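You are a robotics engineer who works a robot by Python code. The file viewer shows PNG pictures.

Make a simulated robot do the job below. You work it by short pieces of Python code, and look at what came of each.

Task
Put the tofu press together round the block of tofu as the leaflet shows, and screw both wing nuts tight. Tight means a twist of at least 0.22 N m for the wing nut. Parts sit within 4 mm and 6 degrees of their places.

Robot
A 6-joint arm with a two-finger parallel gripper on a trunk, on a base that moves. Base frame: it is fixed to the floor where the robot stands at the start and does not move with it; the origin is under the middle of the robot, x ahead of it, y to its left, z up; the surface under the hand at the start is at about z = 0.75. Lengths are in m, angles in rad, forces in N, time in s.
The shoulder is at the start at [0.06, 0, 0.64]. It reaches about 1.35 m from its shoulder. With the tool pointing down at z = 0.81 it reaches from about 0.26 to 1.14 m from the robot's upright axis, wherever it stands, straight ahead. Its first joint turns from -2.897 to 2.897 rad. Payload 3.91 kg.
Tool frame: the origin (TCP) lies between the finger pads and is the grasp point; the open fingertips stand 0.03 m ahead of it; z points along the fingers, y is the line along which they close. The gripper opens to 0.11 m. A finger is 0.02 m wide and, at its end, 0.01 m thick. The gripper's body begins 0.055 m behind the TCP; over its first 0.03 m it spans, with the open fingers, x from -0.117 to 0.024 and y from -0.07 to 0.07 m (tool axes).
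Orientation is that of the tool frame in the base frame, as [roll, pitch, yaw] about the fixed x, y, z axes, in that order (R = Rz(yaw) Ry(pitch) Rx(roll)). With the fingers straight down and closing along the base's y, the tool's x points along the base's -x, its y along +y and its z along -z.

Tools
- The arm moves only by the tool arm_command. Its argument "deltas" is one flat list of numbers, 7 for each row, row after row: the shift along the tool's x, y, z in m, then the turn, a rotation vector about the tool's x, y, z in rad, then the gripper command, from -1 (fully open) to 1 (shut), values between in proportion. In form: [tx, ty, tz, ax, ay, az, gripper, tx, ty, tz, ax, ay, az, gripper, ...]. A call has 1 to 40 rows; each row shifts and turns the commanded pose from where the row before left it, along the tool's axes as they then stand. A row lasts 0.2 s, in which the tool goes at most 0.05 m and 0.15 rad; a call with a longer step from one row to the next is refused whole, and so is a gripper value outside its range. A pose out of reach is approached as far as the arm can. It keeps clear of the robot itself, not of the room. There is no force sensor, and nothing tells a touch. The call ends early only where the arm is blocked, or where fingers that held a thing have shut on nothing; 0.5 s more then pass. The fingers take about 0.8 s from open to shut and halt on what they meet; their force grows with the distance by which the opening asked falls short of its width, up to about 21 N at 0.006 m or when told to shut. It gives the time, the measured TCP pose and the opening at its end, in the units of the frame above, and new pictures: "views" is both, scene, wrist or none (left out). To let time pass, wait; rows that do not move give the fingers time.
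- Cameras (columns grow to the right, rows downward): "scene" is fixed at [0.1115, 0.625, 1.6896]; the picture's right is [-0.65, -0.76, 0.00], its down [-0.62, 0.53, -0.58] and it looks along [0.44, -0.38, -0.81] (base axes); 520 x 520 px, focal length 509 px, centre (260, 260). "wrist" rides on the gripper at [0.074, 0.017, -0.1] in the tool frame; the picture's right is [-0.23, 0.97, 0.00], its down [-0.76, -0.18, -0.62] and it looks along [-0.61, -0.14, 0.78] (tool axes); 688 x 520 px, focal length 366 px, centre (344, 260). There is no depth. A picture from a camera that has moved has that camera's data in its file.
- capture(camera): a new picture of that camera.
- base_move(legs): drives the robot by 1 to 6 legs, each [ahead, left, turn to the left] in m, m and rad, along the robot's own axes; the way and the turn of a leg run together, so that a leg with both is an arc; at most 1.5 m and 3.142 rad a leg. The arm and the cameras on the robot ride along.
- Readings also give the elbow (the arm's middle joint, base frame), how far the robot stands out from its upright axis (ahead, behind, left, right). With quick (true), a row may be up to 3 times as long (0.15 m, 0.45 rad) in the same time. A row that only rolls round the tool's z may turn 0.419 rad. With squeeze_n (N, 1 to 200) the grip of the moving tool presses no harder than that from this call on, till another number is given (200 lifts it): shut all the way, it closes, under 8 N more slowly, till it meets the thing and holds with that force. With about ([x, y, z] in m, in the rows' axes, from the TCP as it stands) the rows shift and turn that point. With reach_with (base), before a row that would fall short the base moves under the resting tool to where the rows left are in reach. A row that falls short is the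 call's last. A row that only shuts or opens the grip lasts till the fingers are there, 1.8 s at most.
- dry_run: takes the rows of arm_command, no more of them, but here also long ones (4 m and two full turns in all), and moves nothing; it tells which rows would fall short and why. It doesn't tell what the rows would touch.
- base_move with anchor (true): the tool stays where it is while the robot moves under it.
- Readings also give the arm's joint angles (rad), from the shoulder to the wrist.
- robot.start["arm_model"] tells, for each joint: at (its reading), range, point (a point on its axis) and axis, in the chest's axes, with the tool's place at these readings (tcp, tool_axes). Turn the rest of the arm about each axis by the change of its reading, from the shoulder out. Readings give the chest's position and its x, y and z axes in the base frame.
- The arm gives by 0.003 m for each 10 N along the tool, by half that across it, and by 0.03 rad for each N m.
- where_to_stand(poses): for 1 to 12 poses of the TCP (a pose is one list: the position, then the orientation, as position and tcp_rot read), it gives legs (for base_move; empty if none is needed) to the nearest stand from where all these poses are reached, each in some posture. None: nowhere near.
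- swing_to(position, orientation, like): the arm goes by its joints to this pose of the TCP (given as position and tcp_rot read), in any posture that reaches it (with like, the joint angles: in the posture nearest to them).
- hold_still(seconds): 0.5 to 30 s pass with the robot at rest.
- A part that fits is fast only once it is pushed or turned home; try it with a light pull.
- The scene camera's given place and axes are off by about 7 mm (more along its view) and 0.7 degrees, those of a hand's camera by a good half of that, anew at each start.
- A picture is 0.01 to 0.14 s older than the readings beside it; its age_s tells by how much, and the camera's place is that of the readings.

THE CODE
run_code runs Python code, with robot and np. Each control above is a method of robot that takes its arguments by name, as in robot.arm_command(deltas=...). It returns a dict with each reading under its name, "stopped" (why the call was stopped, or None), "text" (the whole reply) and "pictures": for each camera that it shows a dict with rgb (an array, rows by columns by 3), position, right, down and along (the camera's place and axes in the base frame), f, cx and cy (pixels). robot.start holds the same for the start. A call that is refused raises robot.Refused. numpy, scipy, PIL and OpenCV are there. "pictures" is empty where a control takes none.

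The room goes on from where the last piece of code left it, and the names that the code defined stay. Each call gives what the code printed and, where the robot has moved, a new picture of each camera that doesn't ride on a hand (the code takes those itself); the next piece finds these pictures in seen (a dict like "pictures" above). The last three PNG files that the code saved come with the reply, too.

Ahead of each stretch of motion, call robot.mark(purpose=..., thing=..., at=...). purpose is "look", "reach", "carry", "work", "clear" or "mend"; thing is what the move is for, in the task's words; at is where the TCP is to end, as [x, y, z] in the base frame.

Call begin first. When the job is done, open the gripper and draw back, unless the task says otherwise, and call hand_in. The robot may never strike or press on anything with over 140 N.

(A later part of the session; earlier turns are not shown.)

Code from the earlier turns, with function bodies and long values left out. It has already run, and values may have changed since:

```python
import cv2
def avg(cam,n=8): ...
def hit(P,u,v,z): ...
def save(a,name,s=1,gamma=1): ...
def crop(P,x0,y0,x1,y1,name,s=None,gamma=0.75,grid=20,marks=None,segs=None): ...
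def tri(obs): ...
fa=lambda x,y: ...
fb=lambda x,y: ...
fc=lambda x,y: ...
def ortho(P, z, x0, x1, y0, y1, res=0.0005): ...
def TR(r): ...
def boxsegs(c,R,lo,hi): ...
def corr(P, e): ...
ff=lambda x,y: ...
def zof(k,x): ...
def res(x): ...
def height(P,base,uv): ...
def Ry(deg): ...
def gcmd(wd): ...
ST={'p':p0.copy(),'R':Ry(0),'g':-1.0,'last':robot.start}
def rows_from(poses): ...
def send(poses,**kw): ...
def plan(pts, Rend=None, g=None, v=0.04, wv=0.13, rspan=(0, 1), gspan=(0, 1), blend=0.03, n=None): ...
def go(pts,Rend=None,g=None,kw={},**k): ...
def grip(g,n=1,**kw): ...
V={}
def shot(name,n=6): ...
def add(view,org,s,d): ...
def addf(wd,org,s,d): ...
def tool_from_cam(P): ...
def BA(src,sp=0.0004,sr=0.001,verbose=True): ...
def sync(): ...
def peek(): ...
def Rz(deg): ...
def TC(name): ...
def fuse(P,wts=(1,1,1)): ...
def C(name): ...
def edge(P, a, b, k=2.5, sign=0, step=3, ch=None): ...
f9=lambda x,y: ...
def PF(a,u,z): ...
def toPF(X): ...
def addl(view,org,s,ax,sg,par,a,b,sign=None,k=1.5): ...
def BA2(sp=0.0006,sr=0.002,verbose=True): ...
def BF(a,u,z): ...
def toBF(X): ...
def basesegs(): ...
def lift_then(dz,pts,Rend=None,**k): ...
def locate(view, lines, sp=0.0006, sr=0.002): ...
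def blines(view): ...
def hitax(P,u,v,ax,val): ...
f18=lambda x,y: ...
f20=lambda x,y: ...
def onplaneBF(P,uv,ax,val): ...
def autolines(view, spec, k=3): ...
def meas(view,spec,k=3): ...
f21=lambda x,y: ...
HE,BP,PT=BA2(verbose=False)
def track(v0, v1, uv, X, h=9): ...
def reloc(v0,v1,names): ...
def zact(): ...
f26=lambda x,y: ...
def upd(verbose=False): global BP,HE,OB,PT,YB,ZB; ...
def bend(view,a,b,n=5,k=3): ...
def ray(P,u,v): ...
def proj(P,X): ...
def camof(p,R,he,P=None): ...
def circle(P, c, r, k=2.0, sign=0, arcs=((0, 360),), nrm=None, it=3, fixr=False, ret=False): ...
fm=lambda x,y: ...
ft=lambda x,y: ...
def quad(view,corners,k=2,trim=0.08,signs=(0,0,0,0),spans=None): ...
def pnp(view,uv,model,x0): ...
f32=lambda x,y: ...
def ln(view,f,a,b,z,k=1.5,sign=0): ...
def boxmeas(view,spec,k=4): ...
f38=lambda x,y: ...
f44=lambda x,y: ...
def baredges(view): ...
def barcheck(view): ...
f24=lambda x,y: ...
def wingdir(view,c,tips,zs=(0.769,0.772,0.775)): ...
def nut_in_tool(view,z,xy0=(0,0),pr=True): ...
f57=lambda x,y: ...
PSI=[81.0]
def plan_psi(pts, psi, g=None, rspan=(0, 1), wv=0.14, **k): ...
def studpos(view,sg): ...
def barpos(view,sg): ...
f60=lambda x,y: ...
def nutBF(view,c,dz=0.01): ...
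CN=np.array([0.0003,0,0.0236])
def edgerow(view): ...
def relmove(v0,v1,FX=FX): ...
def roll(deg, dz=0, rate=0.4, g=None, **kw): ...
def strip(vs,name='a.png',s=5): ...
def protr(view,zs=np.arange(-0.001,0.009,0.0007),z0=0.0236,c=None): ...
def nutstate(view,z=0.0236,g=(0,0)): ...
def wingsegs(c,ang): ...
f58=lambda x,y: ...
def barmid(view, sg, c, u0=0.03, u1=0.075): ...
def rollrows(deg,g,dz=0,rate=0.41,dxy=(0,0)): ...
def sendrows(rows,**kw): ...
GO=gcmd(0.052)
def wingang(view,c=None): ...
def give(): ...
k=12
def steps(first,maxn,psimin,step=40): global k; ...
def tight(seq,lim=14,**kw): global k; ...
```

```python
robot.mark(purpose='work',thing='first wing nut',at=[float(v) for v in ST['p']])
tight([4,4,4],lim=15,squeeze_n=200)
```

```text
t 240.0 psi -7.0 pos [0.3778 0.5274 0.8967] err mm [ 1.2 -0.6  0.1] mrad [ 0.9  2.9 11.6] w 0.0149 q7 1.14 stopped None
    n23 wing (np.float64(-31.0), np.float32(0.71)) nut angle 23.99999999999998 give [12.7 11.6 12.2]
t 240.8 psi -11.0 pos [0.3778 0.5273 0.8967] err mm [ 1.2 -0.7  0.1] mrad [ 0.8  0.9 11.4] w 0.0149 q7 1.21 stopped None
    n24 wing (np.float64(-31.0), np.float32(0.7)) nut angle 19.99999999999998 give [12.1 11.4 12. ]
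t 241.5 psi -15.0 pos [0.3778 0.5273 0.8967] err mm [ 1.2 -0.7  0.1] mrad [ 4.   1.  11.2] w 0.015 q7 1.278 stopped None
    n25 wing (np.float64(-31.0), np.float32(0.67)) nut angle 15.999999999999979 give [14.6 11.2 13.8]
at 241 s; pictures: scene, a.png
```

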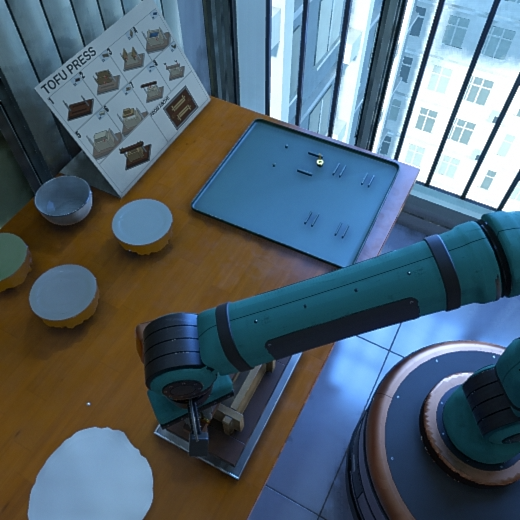

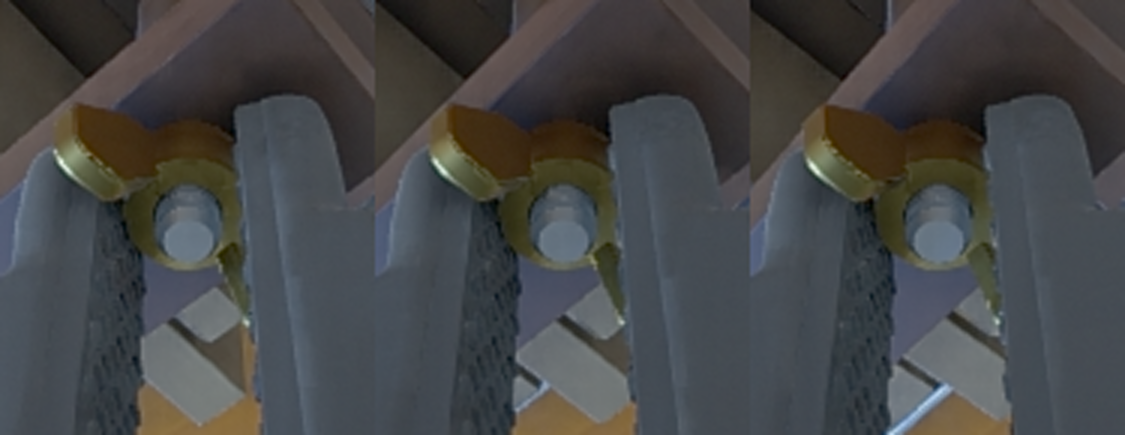

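```python
for nm in ['n17','n19','n21','n22','n23','n24','n25']:
    try:
        print(nm, np.round(np.degrees(np.arctan2(V[nm]['cmd'][1][1,0],V[nm]['cmd'][1][0,0])),1)); c,pr=nutstate(nm)
    except Exception as e: print(nm,e)
from PIL import Image
a=np.concatenate([V[n]['rgb'] for n in ['n22','n25']],1)
Image.fromarray(np.clip(255*(a/255)**0.7,0,255).astype(np.uint8)).save('b.png')
```

```text
n17 -142.0
n17 hub [ 0.58    0.0053 23.6   ] 0.00796 0.0001
n17 protrusion mm 6.22 y 0.13 r 0.00309 9e-05
n19 -171.0
n19 hub [-0.2084  0.2723 23.6   ] 0.00798 0.0001
n19 protrusion mm 5.96 y 0.08 r 0.00304 4e-05
n21 -179.0
n21 hub [-0.118   0.1136 23.6   ] 0.00796 9e-05
n21 protrusion mm 5.85 y 0.02 r 0.00302 4e-05
n22 177.0
n22 hub [-0.1363  0.1458 23.6   ] 0.00799 0.00011
n22 protrusion mm 5.83 y 0.04 r 0.003 4e-05
n23 173.0
n23 hub [-0.1774  0.2724 23.6   ] 0.00799 0.00011
n23 protrusion mm 5.7 y 0.03 r 0.00298 3e-05
n24 169.0
n24 hub [-0.1439  0.3022 23.6   ] 0.00804 0.0001
n24 protrusion mm 5.77 y 0.06 r 0.00301 3e-05
n25 165.0
n25 hub [-0.1755  0.2878 23.6   ] 0.00801 0.00011
n25 protrusion mm 5.75 y 0.07 r 0.00298 4e-05
at 241 s; pictures: b.png
```

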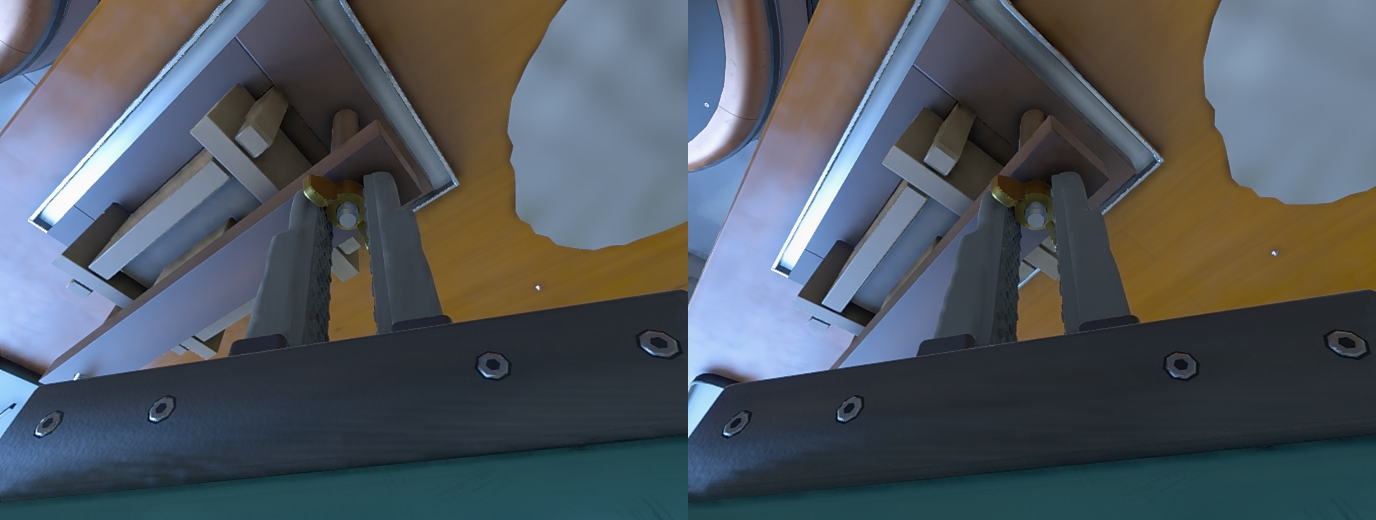

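```python
def ortho(view,z,a0=-0.13,a1=0.13,u0=-0.12,u1=0.18,s=2000):
    P=C(view);A,U=np.meshgrid(np.arange(a0,a1,1/s),np.arange(u1,u0,-1/s))
    o=BF(0,0,z);ea=BF(1,0,z)-o;eu=BF(0,1,z)-o
    W=o+A[...,None]*ea+U[...,None]*eu;q=proj(P,W.reshape(-1,3)).reshape(A.shape+(2,)).astype(np.float32)-0.5
    return cv2.remap(V[view]['rgb'].astype(np.float32),q[...,0],q[...,1],cv2.INTER_LINEAR)
ims=[ortho(n,0.772) for n in['n17','n25']]
g=[np.clip(255*(i.mean(2)/200)**0.7,0,255) for i in ims]
ov=np.stack([g[0],g[1],g[1]],2)
Image.fromarray(np.concatenate([np.clip(255*(ims[1]/255)**0.7,0,255),ov],1).astype(np.uint8)).save('b.png')
```

```text
at 241 s; pictures: b.png
```

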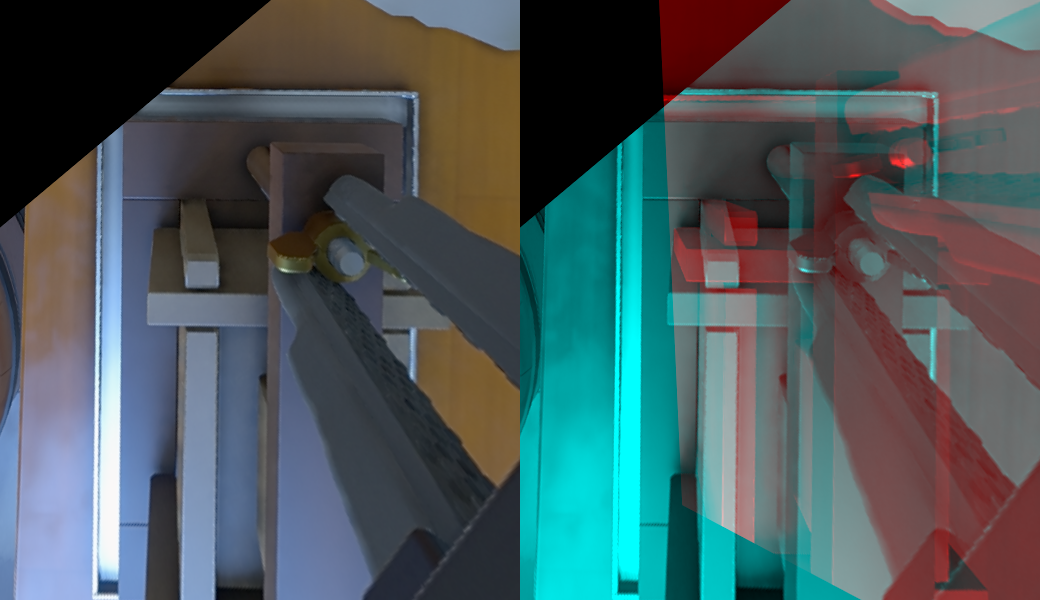

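```python
tight([7,6,6],lim=16)
```

```text
t 242.4 psi -22.0 pos [0.3777 0.5273 0.8967] err mm [ 1.1 -0.7  0.1] mrad [ 3.1  0.9 16.4] w 0.0153 q7 1.396 stopped None
    n26 wing (np.float64(-32.0), np.float32(0.62)) nut angle 9.999999999999979 give [18.9 16.4 18. ]
at 242 s; pictures: scene, a.png
```

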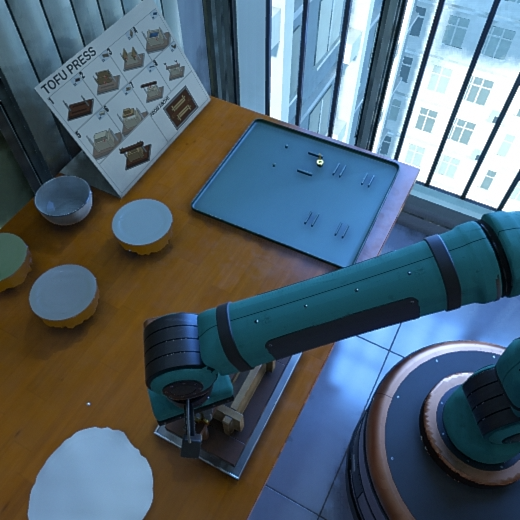

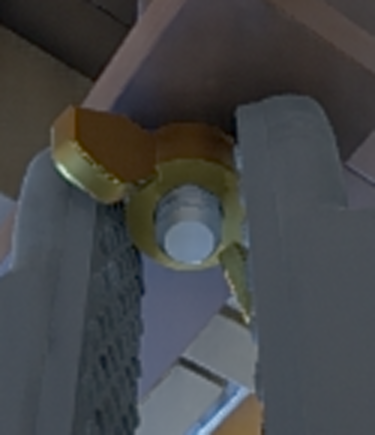

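```python
robot.mark(purpose='clear',thing='first wing nut',at=[float(ST['p'][0]),float(ST['p'][1]),0.96])
g0=np.mean([give() for i in range(3)],0)
sendrows([[0,0,0,0,0,0,gcmd(0.04)]])
g1=np.mean([give() for i in range(3)],0);print(g0,g1,g0-g1)
shot('n27',4);k=28;print(wingang('n27'));nutstate('n27');strip(['n26','n27'],s=3)
```

```text
t 243.0 psi -22.0 pos [0.3764 0.5267 0.8966] err mm [-0.2 -1.3  0. ] mrad [ 3.7 -0.4  2.4] w 0.0402 q7 1.412 stopped None
[18.9 16.4 18. ] [2.4 2.4 2. ] [16.5 14.  16. ]
(np.float64(-31.0), np.float32(0.6))
n27 hub [-0.2578  0.9508 23.6   ] 0.00799 6e-05
n27 protrusion mm 6.41 y 1.22 r 0.00303 4e-05
at 243 s; pictures: scene, a.png
```

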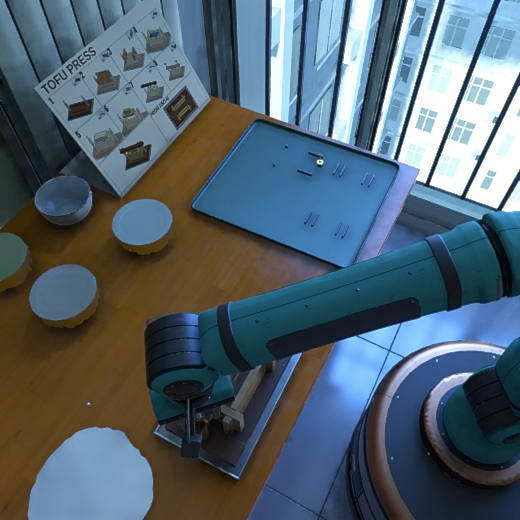

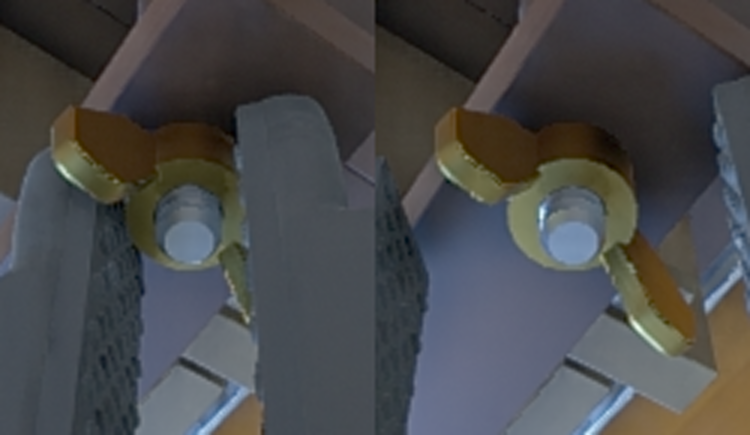

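```python
n2=np.array(PT['nut2'][:2]);print(n2)
robot.mark(purpose='reach',thing='second wing nut',at=[float(n2[0]),float(n2[1]),0.786])
p0=ST['p'].copy()
pts=[np.r_[p0[:2],0.955],np.r_[p0[:2]+(n2-p0[:2])*0.5,0.95],np.r_[n2,0.86],np.r_[n2,0.815]]
ps=plan_psi(pts,139,g=gcmd(0.032),blend=[0.025,0.1,0.03],v=0.04,rspan=(0.08,0.9))
print(len(ps));print(np.array([p[0] for p in ps]).round(3))
d=robot.dry_run(deltas=[float(v) for row in rows_from(ps) for v in row]);print(d['text'])
```

```text
[ 0.7305 -0.1039]
33
[[ 0.377  0.528  0.899]
 [ 0.377  0.528  0.905]
 [ 0.377  0.528  0.915]
 [ 0.377  0.528  0.929]
 [ 0.379  0.524  0.946]
 [ 0.388  0.508  0.955]
 [ 0.401  0.485  0.954]
 [ 0.416  0.458  0.954]
 [ 0.432  0.43   0.953]
 [ 0.448  0.401  0.953]
 [ 0.464  0.372  0.953]
 [ 0.48   0.343  0.952]
 [ 0.496  0.314  0.952]
 [ 0.513  0.285  0.951]
 [ 0.529  0.256  0.949]
 [ 0.545  0.228  0.946]
 [ 0.561  0.199  0.942]
 [ 0.577  0.17   0.937]
 [ 0.593  0.142  0.93 ]
 [ 0.609  0.114  0.922]
 [ 0.624  0.086  0.914]
 [ 0.64   0.058  0.906]
 [ 0.656  0.03   0.898]
 [ 0.671  0.002  0.89 ]
 [ 0.687 -0.026  0.882]
 [ 0.701 -0.052  0.875]
 [ 0.714 -0.074  0.869]
 [ 0.724 -0.092  0.861]
 [ 0.729 -0.101  0.847]
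 [ 0.73  -0.104  0.833]
 [ 0.731 -0.104  0.823]
 [ 0.731 -0.104  0.817]
 [ 0.731 -0.104  0.815]]
every row is in reach
at 243 s; pictures: scene
```

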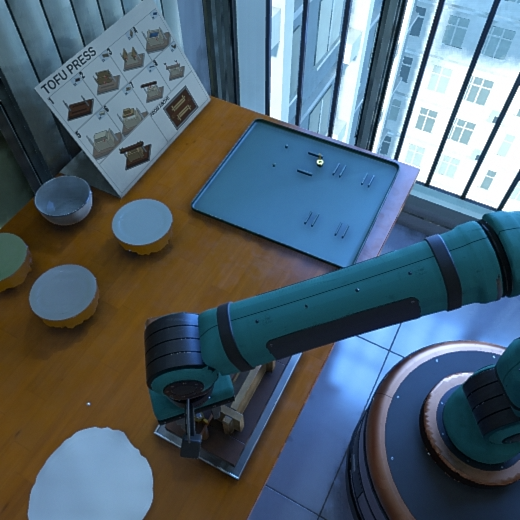

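```python
print([round(p[2],2) for p in ps[:8]])
send(ps)
shot('m0',6);p,R=fuse(V['m0']);c=nut_in_tool('m0',p[2]-0.7633);print(p,c,wingang('m0',c))
T=TC('m0');q=proj(T,c);print(q)
crop(V['m0'],int(q[0])-80,int(q[1])-70,int(q[0])+80,int(q[1])+110,'a.png',s=5,marks=[q])
```

```text
[0.27, 0.27, 0.28, 0.28, 0.28, 0.29, 0.29, 0.3]
t 250.7 pos [ 0.7306 -0.1049  0.8142] err mm [ 0.1 -1.  -0.8] rot err mrad [ 2.   6.2 -1.4] w 0.0341 q7 -2.58 stopped None
m0 hole [-0.0015 -0.0008  0.0509] 0.00416 3e-05 hub [-0.0014 -0.0007  0.0509] 0.00805 4e-05
[ 0.7312 -0.1046  0.8142] [-0.0014 -0.0008  0.0509] (np.float64(-1.0), np.float32(0.47))
[346.2023 182.1109]
Traceback (most recent call last):
  File "code99", line 5, in <module>
    crop(V['m0'],int(q[0])-80,int(q[1])-70,int(q[0])+80,int(q[1])+110,'a.png',s=5,marks=[q])
    ~~~~^^^^^^^^^^^^^^^^^^^^^^^^^^^^^^^^^^^^^^^^^^^^^^^^^^^^^^^^^^^^^^^^^^^^^^^^^^^^^^^^^^^^
  File "code3", line 15, in crop
    u,v=proj(P,X); cv2.drawMarker(c,(int((u-x0)*s),int((v-y0)*s)),(255,0,0),cv2.MARKER_CROSS,10,1)
        ~~~~^^^^^
  File "code44", line 15, in proj
    d=np.array(X,float)-np.array(P['position']);z=d@P['along'];x=d@P['right']/z;y=d@P['down']/z;s=1+P.get('k1',0)*(x*x+y*y)
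      ~~~~~~~~~~~~~~~~~^~~~~~~~~~~~~~~~~~~~~~~~
ValueError: operands could not be broadcast together with shapes (2,) (3,)
at 251 s; pictures: scene
```

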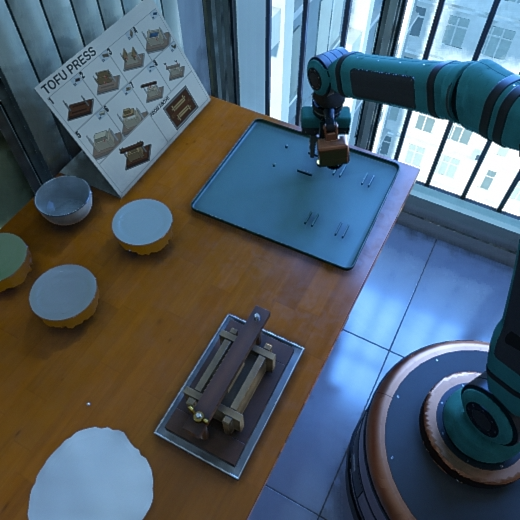

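```python
crop(V['m0'],int(q[0])-80,int(q[1])-70,int(q[0])+80,int(q[1])+110,'a.png',s=5)
crop(avg('scene',10),145,290,315,490,'c.png',s=5)
```

```text
a.png origin 266 112 scale 5
c.png origin 145 290 scale 5
at 251 s; pictures: a.png, c.png
```

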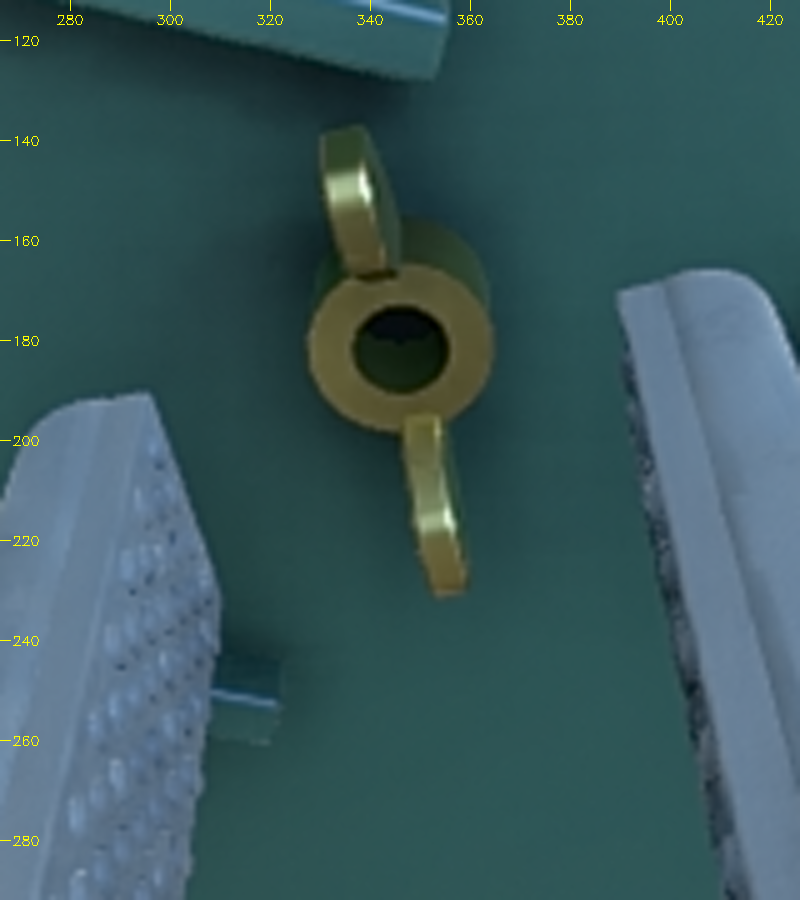

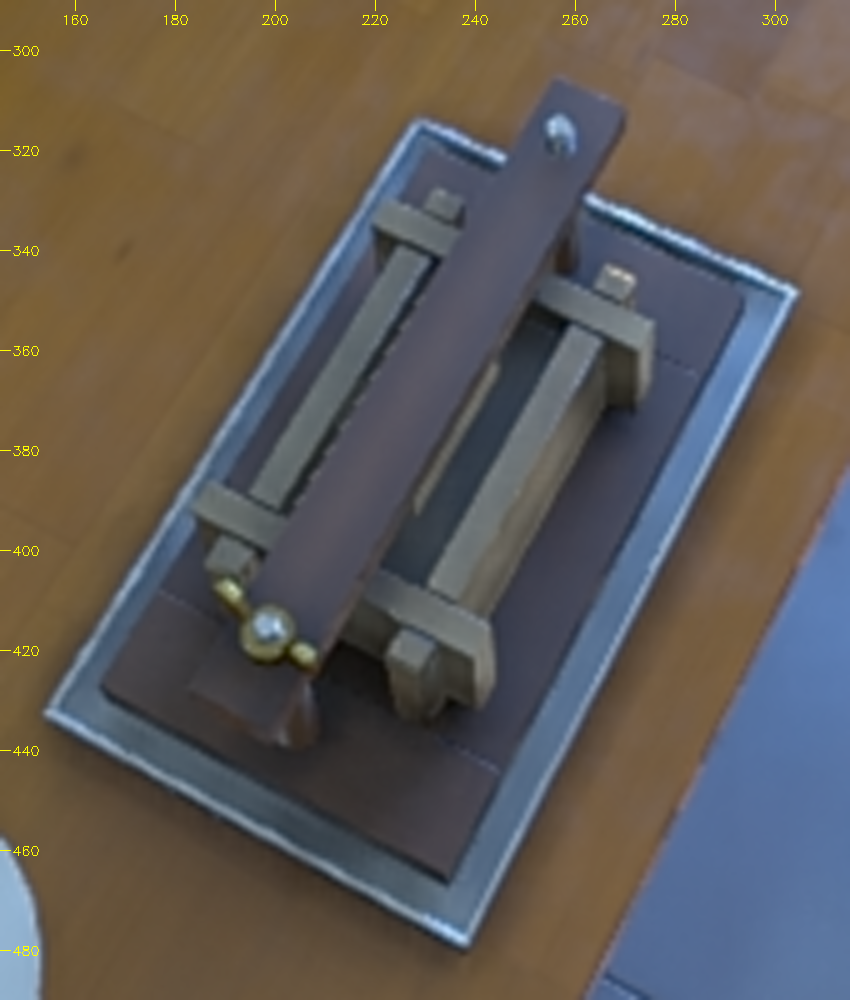

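```python
d=R@np.array([c[0]-0.0002,c[1],0]);tg=ST['p']+d;tg[2]=0.7862;print(tg)
robot.mark(purpose='reach',thing='second wing nut',at=[float(v) for v in tg])
ps=plan([np.r_[tg[:2],0.803],tg],ST['R'],ST['g'],v=0.012,blend=0.004)
ps+= [(ps[-1][0],ps[-1][1],ps[-1][2])]+[(ps[-1][0],ps[-1][1],1.0)]*2
send(ps)
shot('m1',6);p,R=fuse(V['m1']);c=nut_in_tool('m1',p[2]-0.7633);print(p,c,wingang('m1',c))
crop(V['m1'],266,130,426,290,'a.png',s=5)
```

```text
[ 0.7298 -0.1023  0.7862]
t 252.7 pos [ 0.7306 -0.1029  0.7868] err mm [ 0.8 -0.6  0.6] rot err mrad [ 1.9 -0.3 -1.4] w 0.0151 q7 -2.578 stopped None
m1 hole [ 0.0005 -0.      0.0232] 0.00425 3e-05 hub [ 0.0005 -0.0001  0.0232] 0.00805 0.00025
[ 0.73   -0.1026  0.7865] [ 0.0005 -0.      0.0232] (np.float64(-1.0), np.float32(0.48))
a.png origin 266 130 scale 5
at 253 s; pictures: scene, a.png
```

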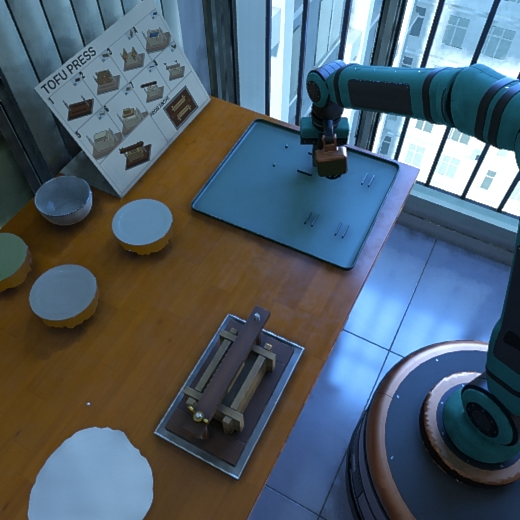

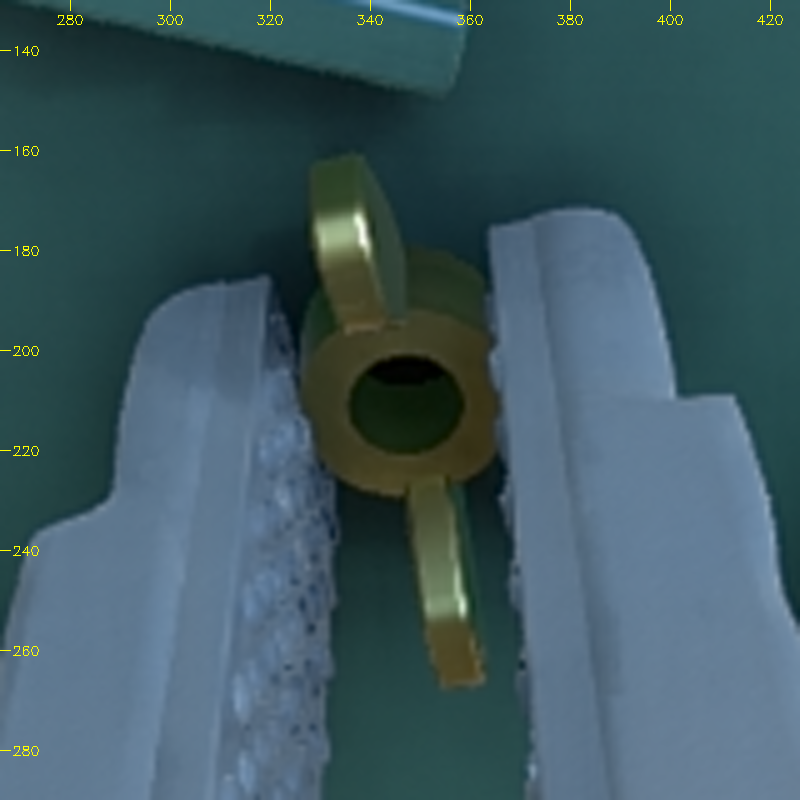

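```python
S2=BF(-0.0003,-0.1003,0.8785);print(S2)
xy=S2[:2]-(Ry(204)@CN)[:2]-[0.0005,0]
robot.mark(purpose='carry',thing='second wing nut',at=[float(xy[0]),float(xy[1]),0.901])
p0=ST['p'].copy()
pts=[np.r_[p0[:2],0.85],np.r_[p0[:2]+(xy-p0[:2])*0.65,0.96],np.r_[xy,0.962],np.r_[xy,0.936]]
ps=plan_psi(pts,204,blend=[0.04,0.08,0.02],v=0.036,rspan=(0.06,0.93))
print(len(ps));d=robot.dry_run(deltas=[float(v) for row in rows_from(ps) for v in row]);print(d['text'])
if 'every row' in d['text']:
    send(ps)
    shot('m2',6);c=nut_in_tool('m2',0.0236);print(c,wingang('m2',c));print(nutBF('m2',c))
    crop(V['m2'],200,40,500,300,'a.png',s=3,marks=[S2])
else: PSI[0]=139
```

```text
[0.4527 0.3423 0.8785]
23
every row is in reach
t 258.6 pos [0.4514 0.3418 0.938 ] err mm [-0.5 -0.4  2. ] rot err mrad [ 0.8  4.7 -5.9] w 0.0151 q7 -2.84 stopped None
m2 hole [0.0003 0.     0.0236] 0.00433 7e-05 hub [ 0.0005 -0.0003  0.0236] 0.008 0.00019
[ 0.0004 -0.0001  0.0236] (np.float64(-1.0), np.float32(0.8))
[-0.0005 -0.1003  0.9031]
a.png origin 200 40 scale 3
at 259 s; pictures: scene, a.png
```

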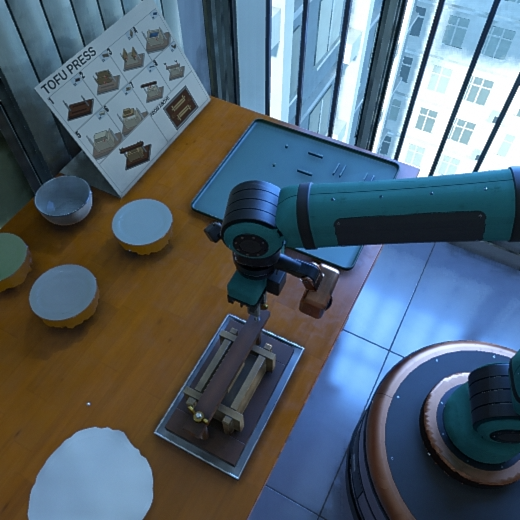

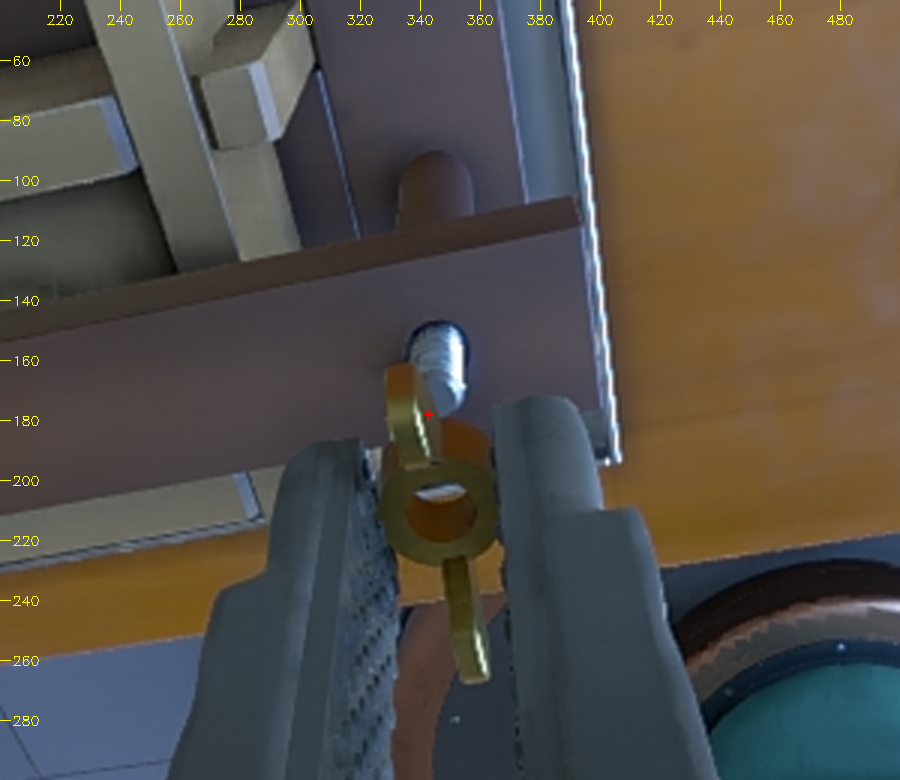

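```python
P=C('m2');print(P.keys(), proj(P,S2))
P2=dict(P);P2['rgb']=V['m2']['rgb']
e=[S2+0.003*np.array([np.cos(t),np.sin(t),0]) for t in np.arange(0,6.28,0.785)]
crop(P2,315,135,375,195,'a.png',s=14,marks=e+[S2])
barpos('m2',-1)
for sgn in(1,-1):
    try:
        cc,r,m=circle(P,S2,0.003,k=2,sign=sgn);print(toBF(cc),r,m)
    except Exception as ex: print(ex)
print(fuse(V['m2'])[0]);peek()
```

```text
dict_keys(['position', 'right', 'down', 'along', 'f', 'cx', 'cy', 'age_s', 'rgb', 'cmd', 'meas', 'w', 'q', 'k1']) [346.5429 170.0461]
a.png origin 315 135 scale 14
   (0, 0.015, 0.8628, -0.03, -0.085) [0.0143 0.0141]
   (0, -0.015, 0.8628, -0.0, -0.05) [-0.0152 -0.0155]
   (1, -0.1225, 0.8628, 0.002, 0.013) [-0.1239 -0.1238]
[ 0.0001 -0.0999  0.8785] 0.0029376890007845316 0.0002744821550900588
[-0.0009 -0.1013  0.8785] 0.002877114402982445 0.00028344085934000566
[0.4523 0.3419 0.9367]
 peek: cam [0.4535 0.3418 0.9361] cam-cmd mm [ 1.6 -0.4  0.1] mrad [ 1.   4.5 -4.2]
at 259 s; pictures: a.png
```

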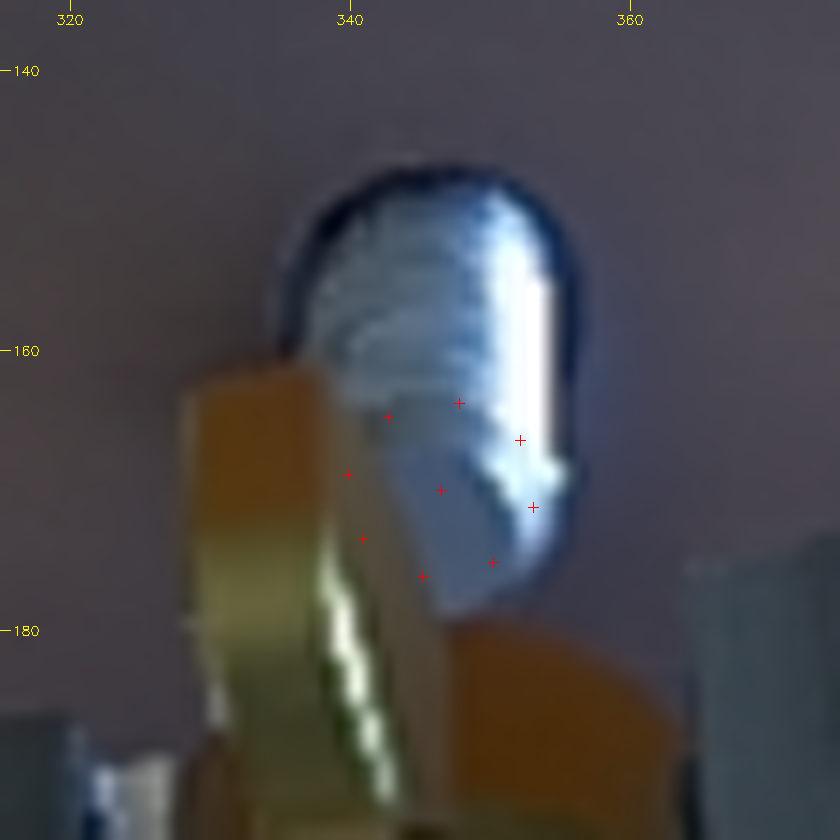

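```python
for z in(0.8775,0.8785,0.8795): print(z,toBF(hit(P,345.2,172.8,z)),toBF(hit(P,345.7,156.3,z-0.0157)))
T=TC('m2')
for z in(0.057,0.058,0.059,0.060): print(z,hit(T,345.2,172.8,z))
print(nutBF('m2',c,0.0),nutBF('m2',c,0.035))
print([n for n in V if n[0]=='n'][:8])
for n in [n for n in V if n[0]=='n'][:8]: print(n,V[n]['cmd'][0],fuse(V[n])[0],nutBF(n,CN))
```

```text
0.8775 [-0.0019 -0.0994  0.8775] [-0.0009 -0.0998  0.8618]
0.8785 [-0.0015 -0.0994  0.8785] [-0.0005 -0.0999  0.8628]
0.8795 [-0.001  -0.0995  0.8795] [-0.0001 -0.1     0.8638]
0.057 [ 0.0001 -0.0008  0.057 ]
0.058 [-0.0004 -0.0009  0.058 ]
0.059 [-0.0008 -0.001   0.059 ]
0.06 [-0.0013 -0.0012  0.06  ]
[-0.0005 -0.1003  0.9131] [-0.0006 -0.1002  0.8781]
['n1', 'n2', 'n3', 'n4', 'n5', 'n6', 'n7', 'n8']
n1 [0.3765 0.5271 0.9004] [0.3771 0.5275 0.9016] [-0.0001  0.0997  0.868 ]
n2 [0.3765 0.5271 0.8991] [0.377  0.5266 0.9008] [-0.0003  0.0993  0.8672]
n3 [0.3765 0.5271 0.9003] [0.3767 0.5267 0.9007] [-0.0008  0.0988  0.8671]
n4 [0.3766 0.528  0.8998] [0.3772 0.5277 0.901 ] [0.0004 0.1001 0.8674]
n5 [0.3766 0.528  0.8992] [0.3771 0.5274 0.9004] [0.0002 0.0998 0.8668]
n6 [0.3766 0.528  0.8992] [0.3774 0.5281 0.9008] [0.0003 0.0999 0.8672]
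n7 [0.3766 0.528  0.8986] [0.3772 0.5277 0.8998] [0.0004 0.1001 0.8662]
n8 [0.3766 0.528  0.8986] [0.3777 0.5279 0.9002] [0.0005 0.0996 0.8666]
at 259 s; pictures: none, as the robot has not moved
```

```python
EA=BF(1,0,0)-BF(0,0,0);EU=BF(0,1,0)-BF(0,0,0)
tg=ST['p']+EA*(-0.0003)+EU*0.0006;tg[2]=0.9145
go([tg],ST['R'],v=0.012)
shot('m3',6);c=nut_in_tool('m3',0.0236);print(nutBF('m3',c));barpos('m3',-1)
crop(V['m3'],200,60,500,320,'a.png',s=3)
```

```text
t 259.6 pos [0.4518 0.3407 0.9151] err mm [ 0.4 -1.9  0.6] rot err mrad [ 0.8  4.7 -5.9] w 0.0151 q7 -2.838 stopped None
m3 hole [ 0.0001 -0.0002  0.0236] 0.00413 0.00011 hub [ 0.0005 -0.0003  0.0236] 0.00799 0.0002
[-0.0014 -0.1005  0.8817]
   (0, 0.015, 0.8628, -0.03, -0.085) [0.0142 0.0139]
   (0, -0.015, 0.8628, -0.0, -0.05) [-0.0151 -0.0155]
   (1, -0.1225, 0.8628, 0.002, 0.013) [-0.1237 -0.1236]
a.png origin 200 60 scale 3
at 260 s; pictures: scene, a.png
```

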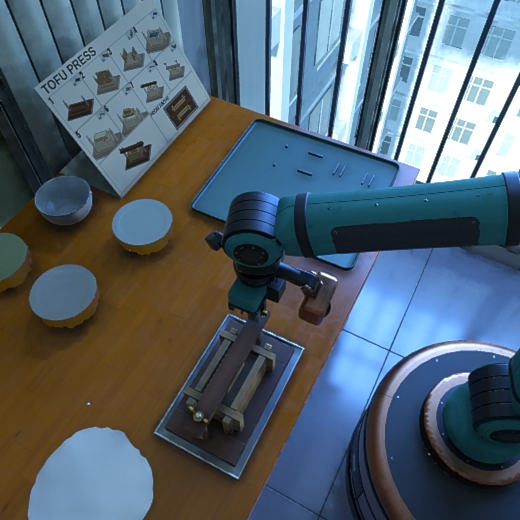

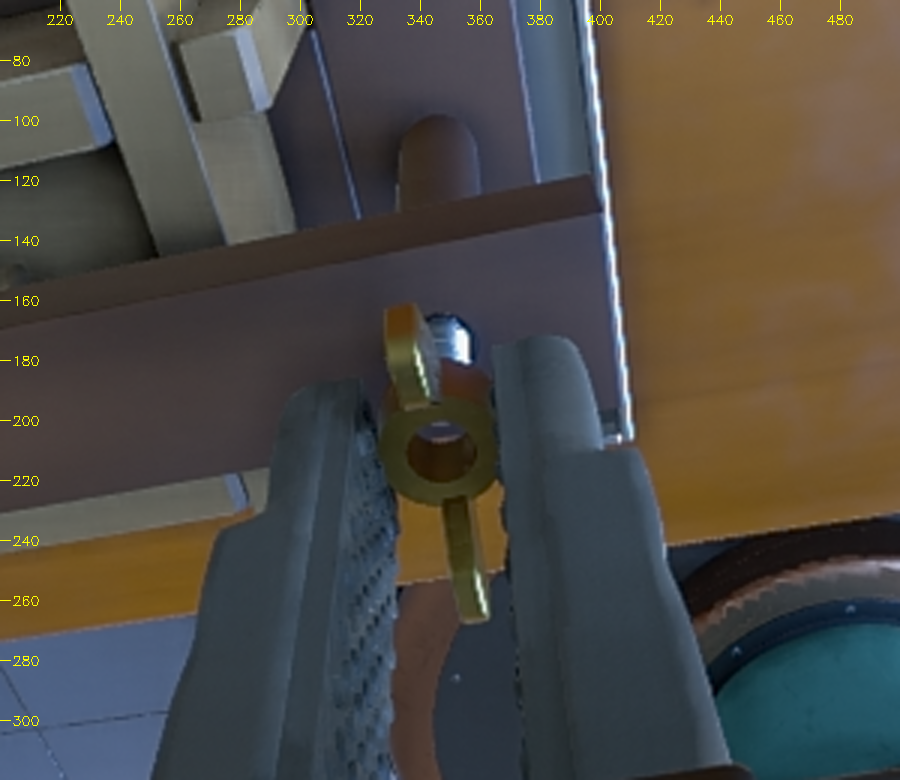

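```python
tg=ST['p']+EA*(0.0005)+EU*0.0010
R0=ST['R']
send([(np.r_[tg[:2],z],R0,1.0) for z in(0.9140,0.9130,0.9115,0.9095,0.9075,0.906)])
shot('m4',6);c=nut_in_tool('m4',0.0236);print(nutBF('m4',c));barpos('m4',-1);peek()
crop(V['m4'],266,130,426,290,'a.png',s=5)
```

```text
t 261.1 pos [0.453  0.3433 0.9064] err mm [ 1.5 -0.4  0.4] rot err mrad [-0.1  6.5 -5.9] w 0.0151 q7 -2.836 stopped None
m4 hole [ 0.0002 -0.0001  0.0236] 0.00421 8e-05 hub [ 0.0007 -0.0004  0.0236] 0.00801 0.00024
[ 0.0001 -0.0991  0.8729]
   (0, 0.015, 0.8628, -0.03, -0.085) [0.0154 0.015 ]
   (0, -0.015, 0.8628, -0.0, -0.05) [-0.014  -0.0143]
   (1, -0.1225, 0.8628, 0.002, 0.013) [-0.1237 -0.1236]
 peek: cam [0.4529 0.3425 0.9072] cam-cmd mm [ 1.4 -1.2  1.2] mrad [-1.2  7.3 -5. ]
a.png origin 266 130 scale 5
at 261 s; pictures: scene, a.png
```

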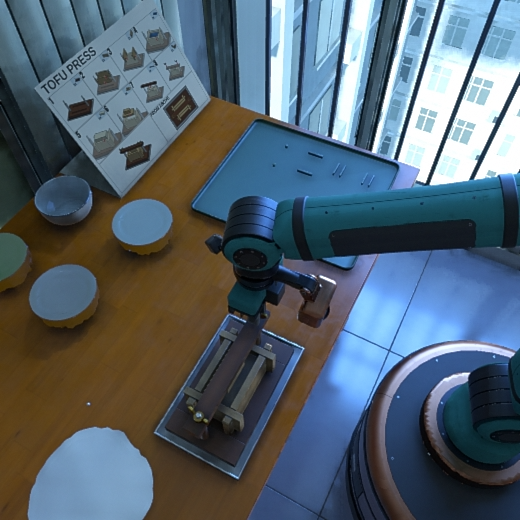

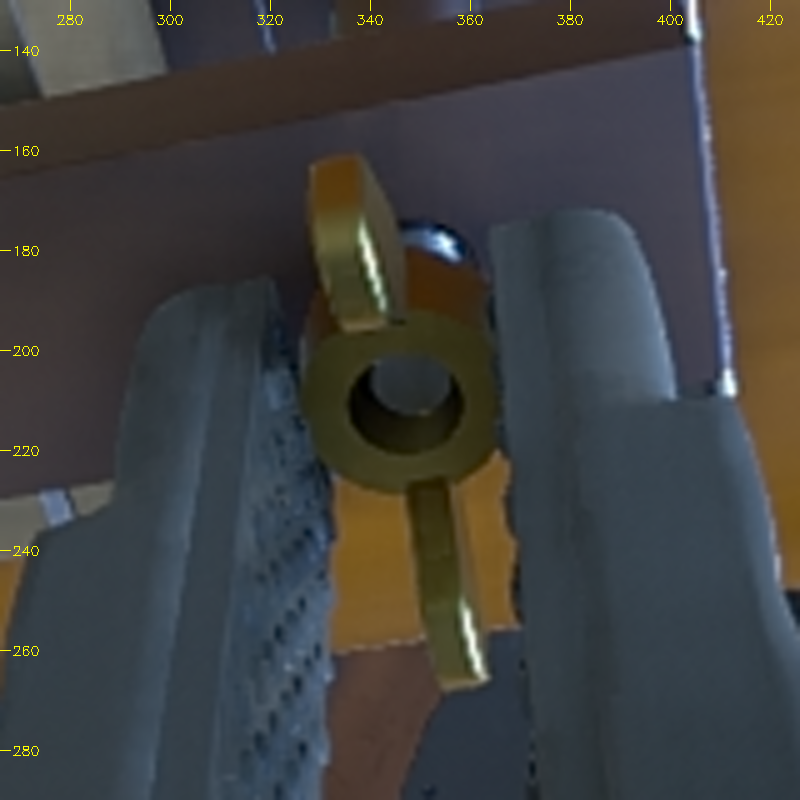

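```python
robot.mark(purpose='work',thing='second wing nut',at=[float(ST['p'][0]),float(ST['p'][1]),0.8966])
dxy=ST['R'].T@(EA*(-0.0004)+EU*(-0.0002))
rows=[[float(dxy[0]),float(dxy[1]),0.002,0,0,0,1],[0,0,0.002,0,0,0,1],[0,0,0.0013,0,0,0,1]]+rollrows(326,1,dz=0.001)
sendrows(rows)
shot('m5',6);nutstate('m5');print(wingang('m5'),give(),ST['p'],fuse(V['m5'])[0]);strip(['m4','m5'],s=3)
```

```text
t 265.6 psi -122.0 pos [0.4532 0.3426 0.8998] err mm [ 2.  -0.8  0.1] mrad [10.7 -7.4 -2.3] w 0.0139 q7 2.85 stopped None
m5 hub [-0.8369 -1.1897 23.6   ] 0.00798 0.00014
m5 protrusion mm 4.21 y -0.67 r 0.00307 7e-05
(np.float64(-28.0), np.float32(0.7)) [-1.2 -2.3 -1.7] [0.4512 0.3434 0.8997] [0.4526 0.3429 0.8998]
at 266 s; pictures: scene, a.png
```

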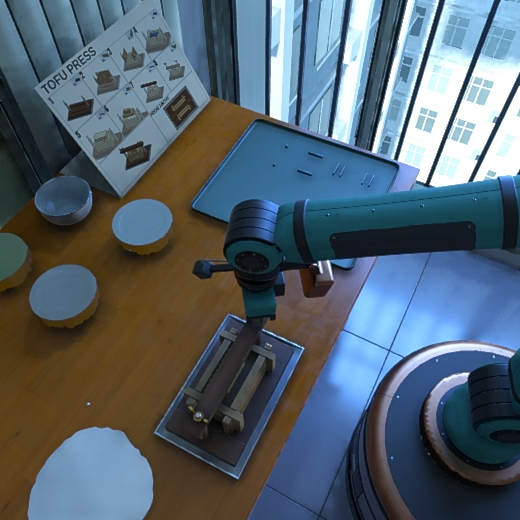

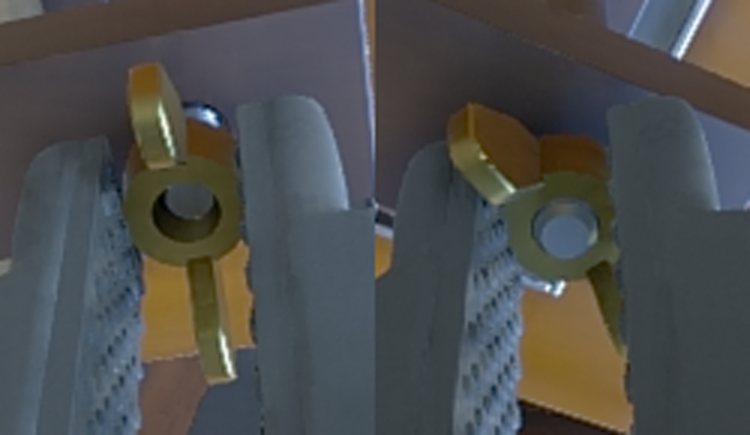

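```python
for z in(0.0216,0.0226,0.0236):
    c,pr=nutstate('m5',z=z,g=(0.003,0))
print(wingang('m5',c));barmid('m5',-1,c)
crop(V['m5'],266,130,426,290,'a.png',s=6)
Image.fromarray(np.clip(255*(V['m5']['rgb']/255)**0.7,0,255).astype(np.uint8)).resize((1032,780)).save('b.png');peek()
```

```text
m5 hub [ 3.8436  0.5734 21.6   ] 0.00799 0.00021
m5 protrusion mm 9.42 y 1.18 r 0.00287 5e-05
m5 hub [ 3.4482 -0.3473 22.6   ] 0.00806 0.00019
m5 protrusion mm 9.22 y 0.45 r 0.00312 0.00015
m5 hub [ 3.5843  0.0285 23.6   ] 0.0078 0.00018
m5 protrusion mm 0.88 y 0.33 r 0.00308 0.00014
(np.float64(-37.0), np.float32(0.42))
m5 nut top z 0.8763 offset,width at 12 and 16 mm [-2.7006 29.2819 -4.6594 30.181 ]
a.png origin 266 130 scale 6
 peek: cam [0.4535 0.3425 0.9   ] cam-cmd mm [ 2.3 -0.9  0.3] mrad [ 9.4 -5.9 -1.2]
at 266 s; pictures: a.png, b.png
```

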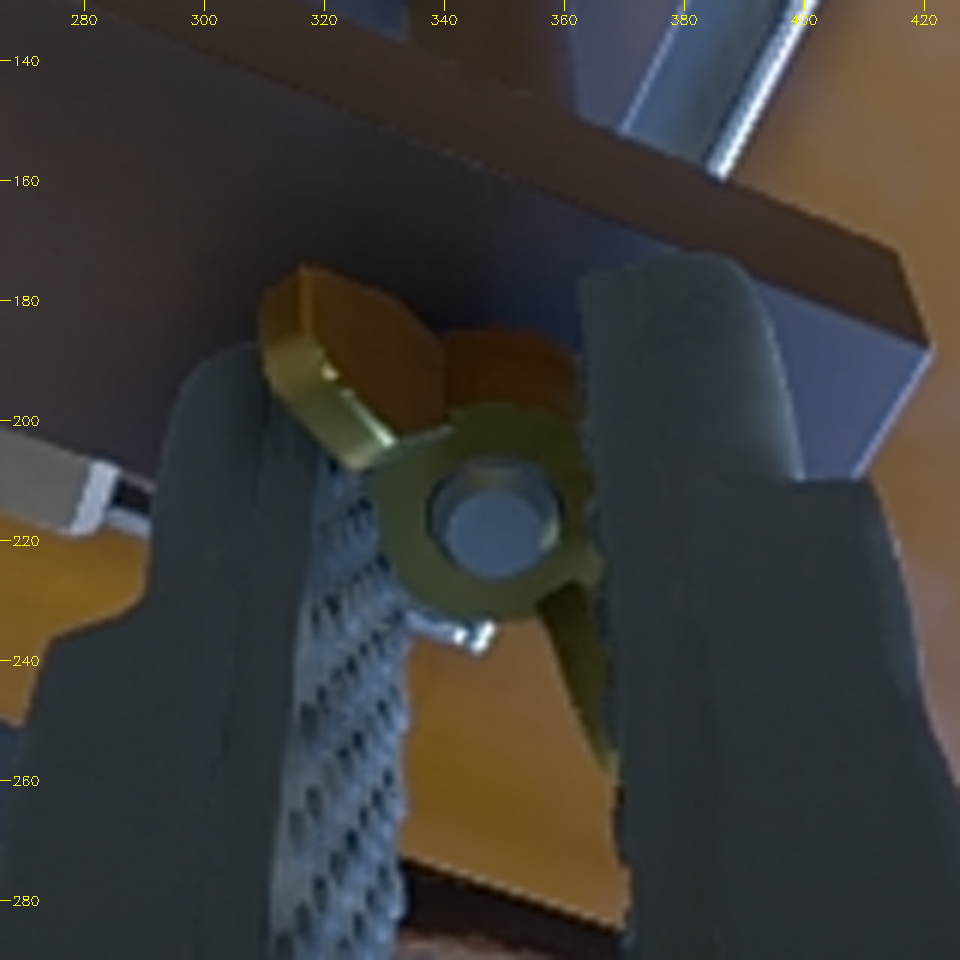

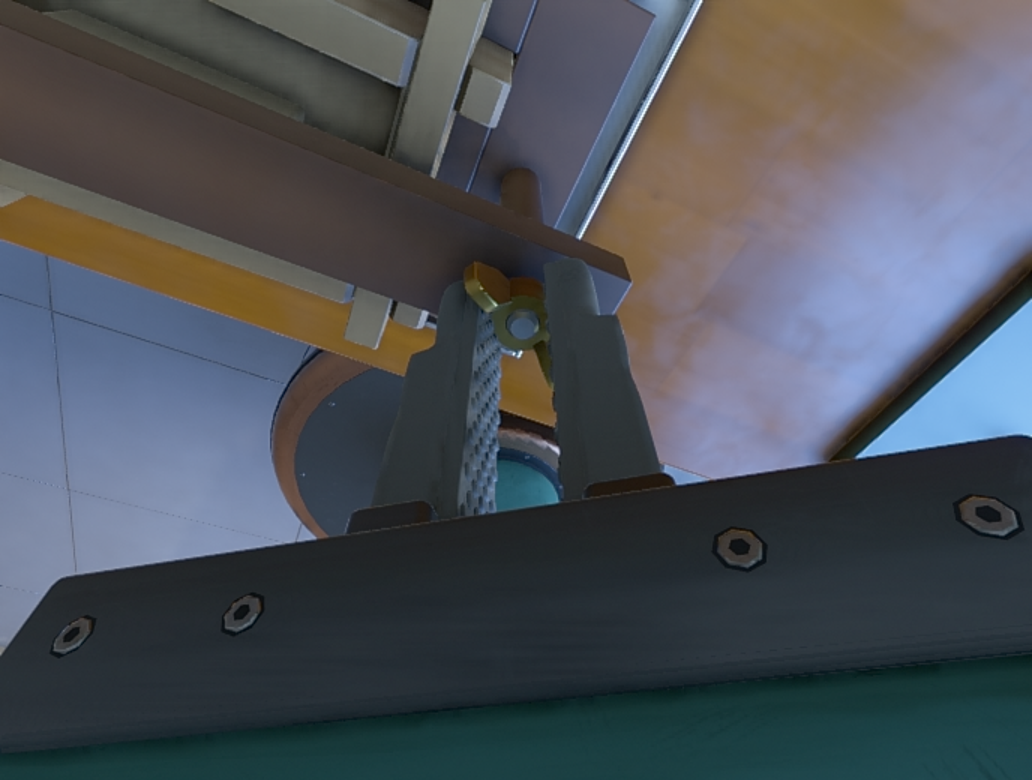

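```python
T=TC('m5')
for z in(0.0216,0.0226,0.0236):
    h=hit(T,348.4,215.3,z);cc,r,m=circle(T,h,0.008,k=1.5,it=2,arcs=((120,240),(-50,10)));c3,r3,m3=circle(T,h,0.0042,k=1.5,it=2)
    X=hitax(T,349.2,218.8,0,h[0]);p,R=fuse(V['m5'],(1,1,0))
    print(z,h*1e3,cc*1e3,r,m,c3*1e3,r3,m3,'protr',(z-X[2])*1e3,'world',p+R@h,toBF(p+R@h),wingang('m5',h))
    barmid('m5',-1,h)
print(toBF(ST['p']),ST['p'])
```

```text
0.0216 [-0.3061  0.2466 21.6   ] [-0.9227 -0.3376 21.6   ] 0.007855043838100885 0.00024295667793126485 [-0.7841  0.1335 21.6   ] 0.004137403682827551 0.0002015726626673998 protr 2.502921479988755 world [0.4535 0.3424 0.8783] [ 0.0005 -0.1005  0.8783] (np.float64(-24.0), np.float32(0.79))
m5 nut top z 0.8783 offset,width at 12 and 16 mm [ 1.3049 28.8429 -0.6538 29.742 ]
0.0226 [-0.9103  0.1181 22.6   ] [-1.5373 -0.4625 22.6   ] 0.007906817598429398 0.00026770179483137646 [-1.4318  0.0619 22.6   ] 0.004120678078608862 0.00022560509286194711 protr 2.524595108070713 world [0.4531 0.342  0.8773] [-0.0001 -0.1008  0.8773] (np.float64(-23.0), np.float32(0.78))
m5 nut top z 0.8773 offset,width at 12 and 16 mm [ 1.3671 29.0693 -0.5916 29.9684]
0.0236 [-1.5145 -0.0104 23.6   ] [-2.1396 -0.5977 23.6   ] 0.007977421207974433 0.0002706001192575233 [-2.042  -0.0689 23.6   ] 0.0041553143366913 0.00022719257831971523 protr 2.5462687361526606 world [0.4527 0.3415 0.8763] [-0.0006 -0.101   0.8763] (np.float64(-24.0), np.float32(0.73))
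m5 nut top z 0.8763 offset,width at 12 and 16 mm [ 1.4293 29.2957 -0.5295 30.1948]
[-0.0013 -0.0987  0.8997] [0.4512 0.3434 0.8997]
at 266 s; pictures: none, as the robot has not moved
```

```python
def stroke(back,fwd,shift=(0,0,0)):
    d=ST['R'].T@np.array(shift,float)
    b=rollrows(-back,GO);b[0][0]+=float(d[0]);b[0][1]+=float(d[1]);b[0][2]+=float(d[2])
    return [[0,0,0,0,0,0,GO]]+b+[[0,0,0,0,0,0,1]]+(rollrows(fwd,1,dz=0.00125*fwd/360*0.85) if fwd else [])
def nstate(view):
    T=TC(view);best=None
    for dx in(-0.002,-0.001,0,0.001,0.002):
        for dy in(-0.0004,0.0003):
            c,r,m=circle(T,[dx,dy,0.0236],0.008,k=1.5,it=2)
            sc=m+abs(r-0.008)*0.3+0.15*abs(c[1])
            if best is None or sc<best[0]:best=(sc,c,r,m)
    c=best[1];print(view,'hub',c*1e3,round(best[2],5),round(best[3],5));pr=protr(view,c=c);p,R=fuse(V[view],(1,1,0));wa=wingang(view,c)
    print('  world',p+R@c,'wing',wa,'nut angle',PSI[0]-wa[0],'give',give(),'cmd',ST['p']);return c,pr,wa[0]
sendrows(stroke(226,226,(0.0005,-0.001,0)))
shot('m6',6);nstate('m6');strip(['m5','m6'],s=4)
```

```text
t 272.1 psi -122.0 pos [0.453  0.3436 0.8991] err mm [1.3 1.2 0.1] mrad [ 3.1  1.1 -5.3] w 0.0139 q7 2.852 stopped None
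m6 hub [-0.9656 -0.0735 23.6   ] 0.00798 0.00015
m6 protrusion mm 3.4 y 0.07 r 0.00313 0.0001
  world [0.4531 0.3419 0.8752] wing (np.float64(22.0), np.float32(0.86)) nut angle -144.0 give [-4.  -5.3 -3.7] cmd [0.4517 0.3424 0.899 ]
at 272 s; pictures: scene, a.png
```

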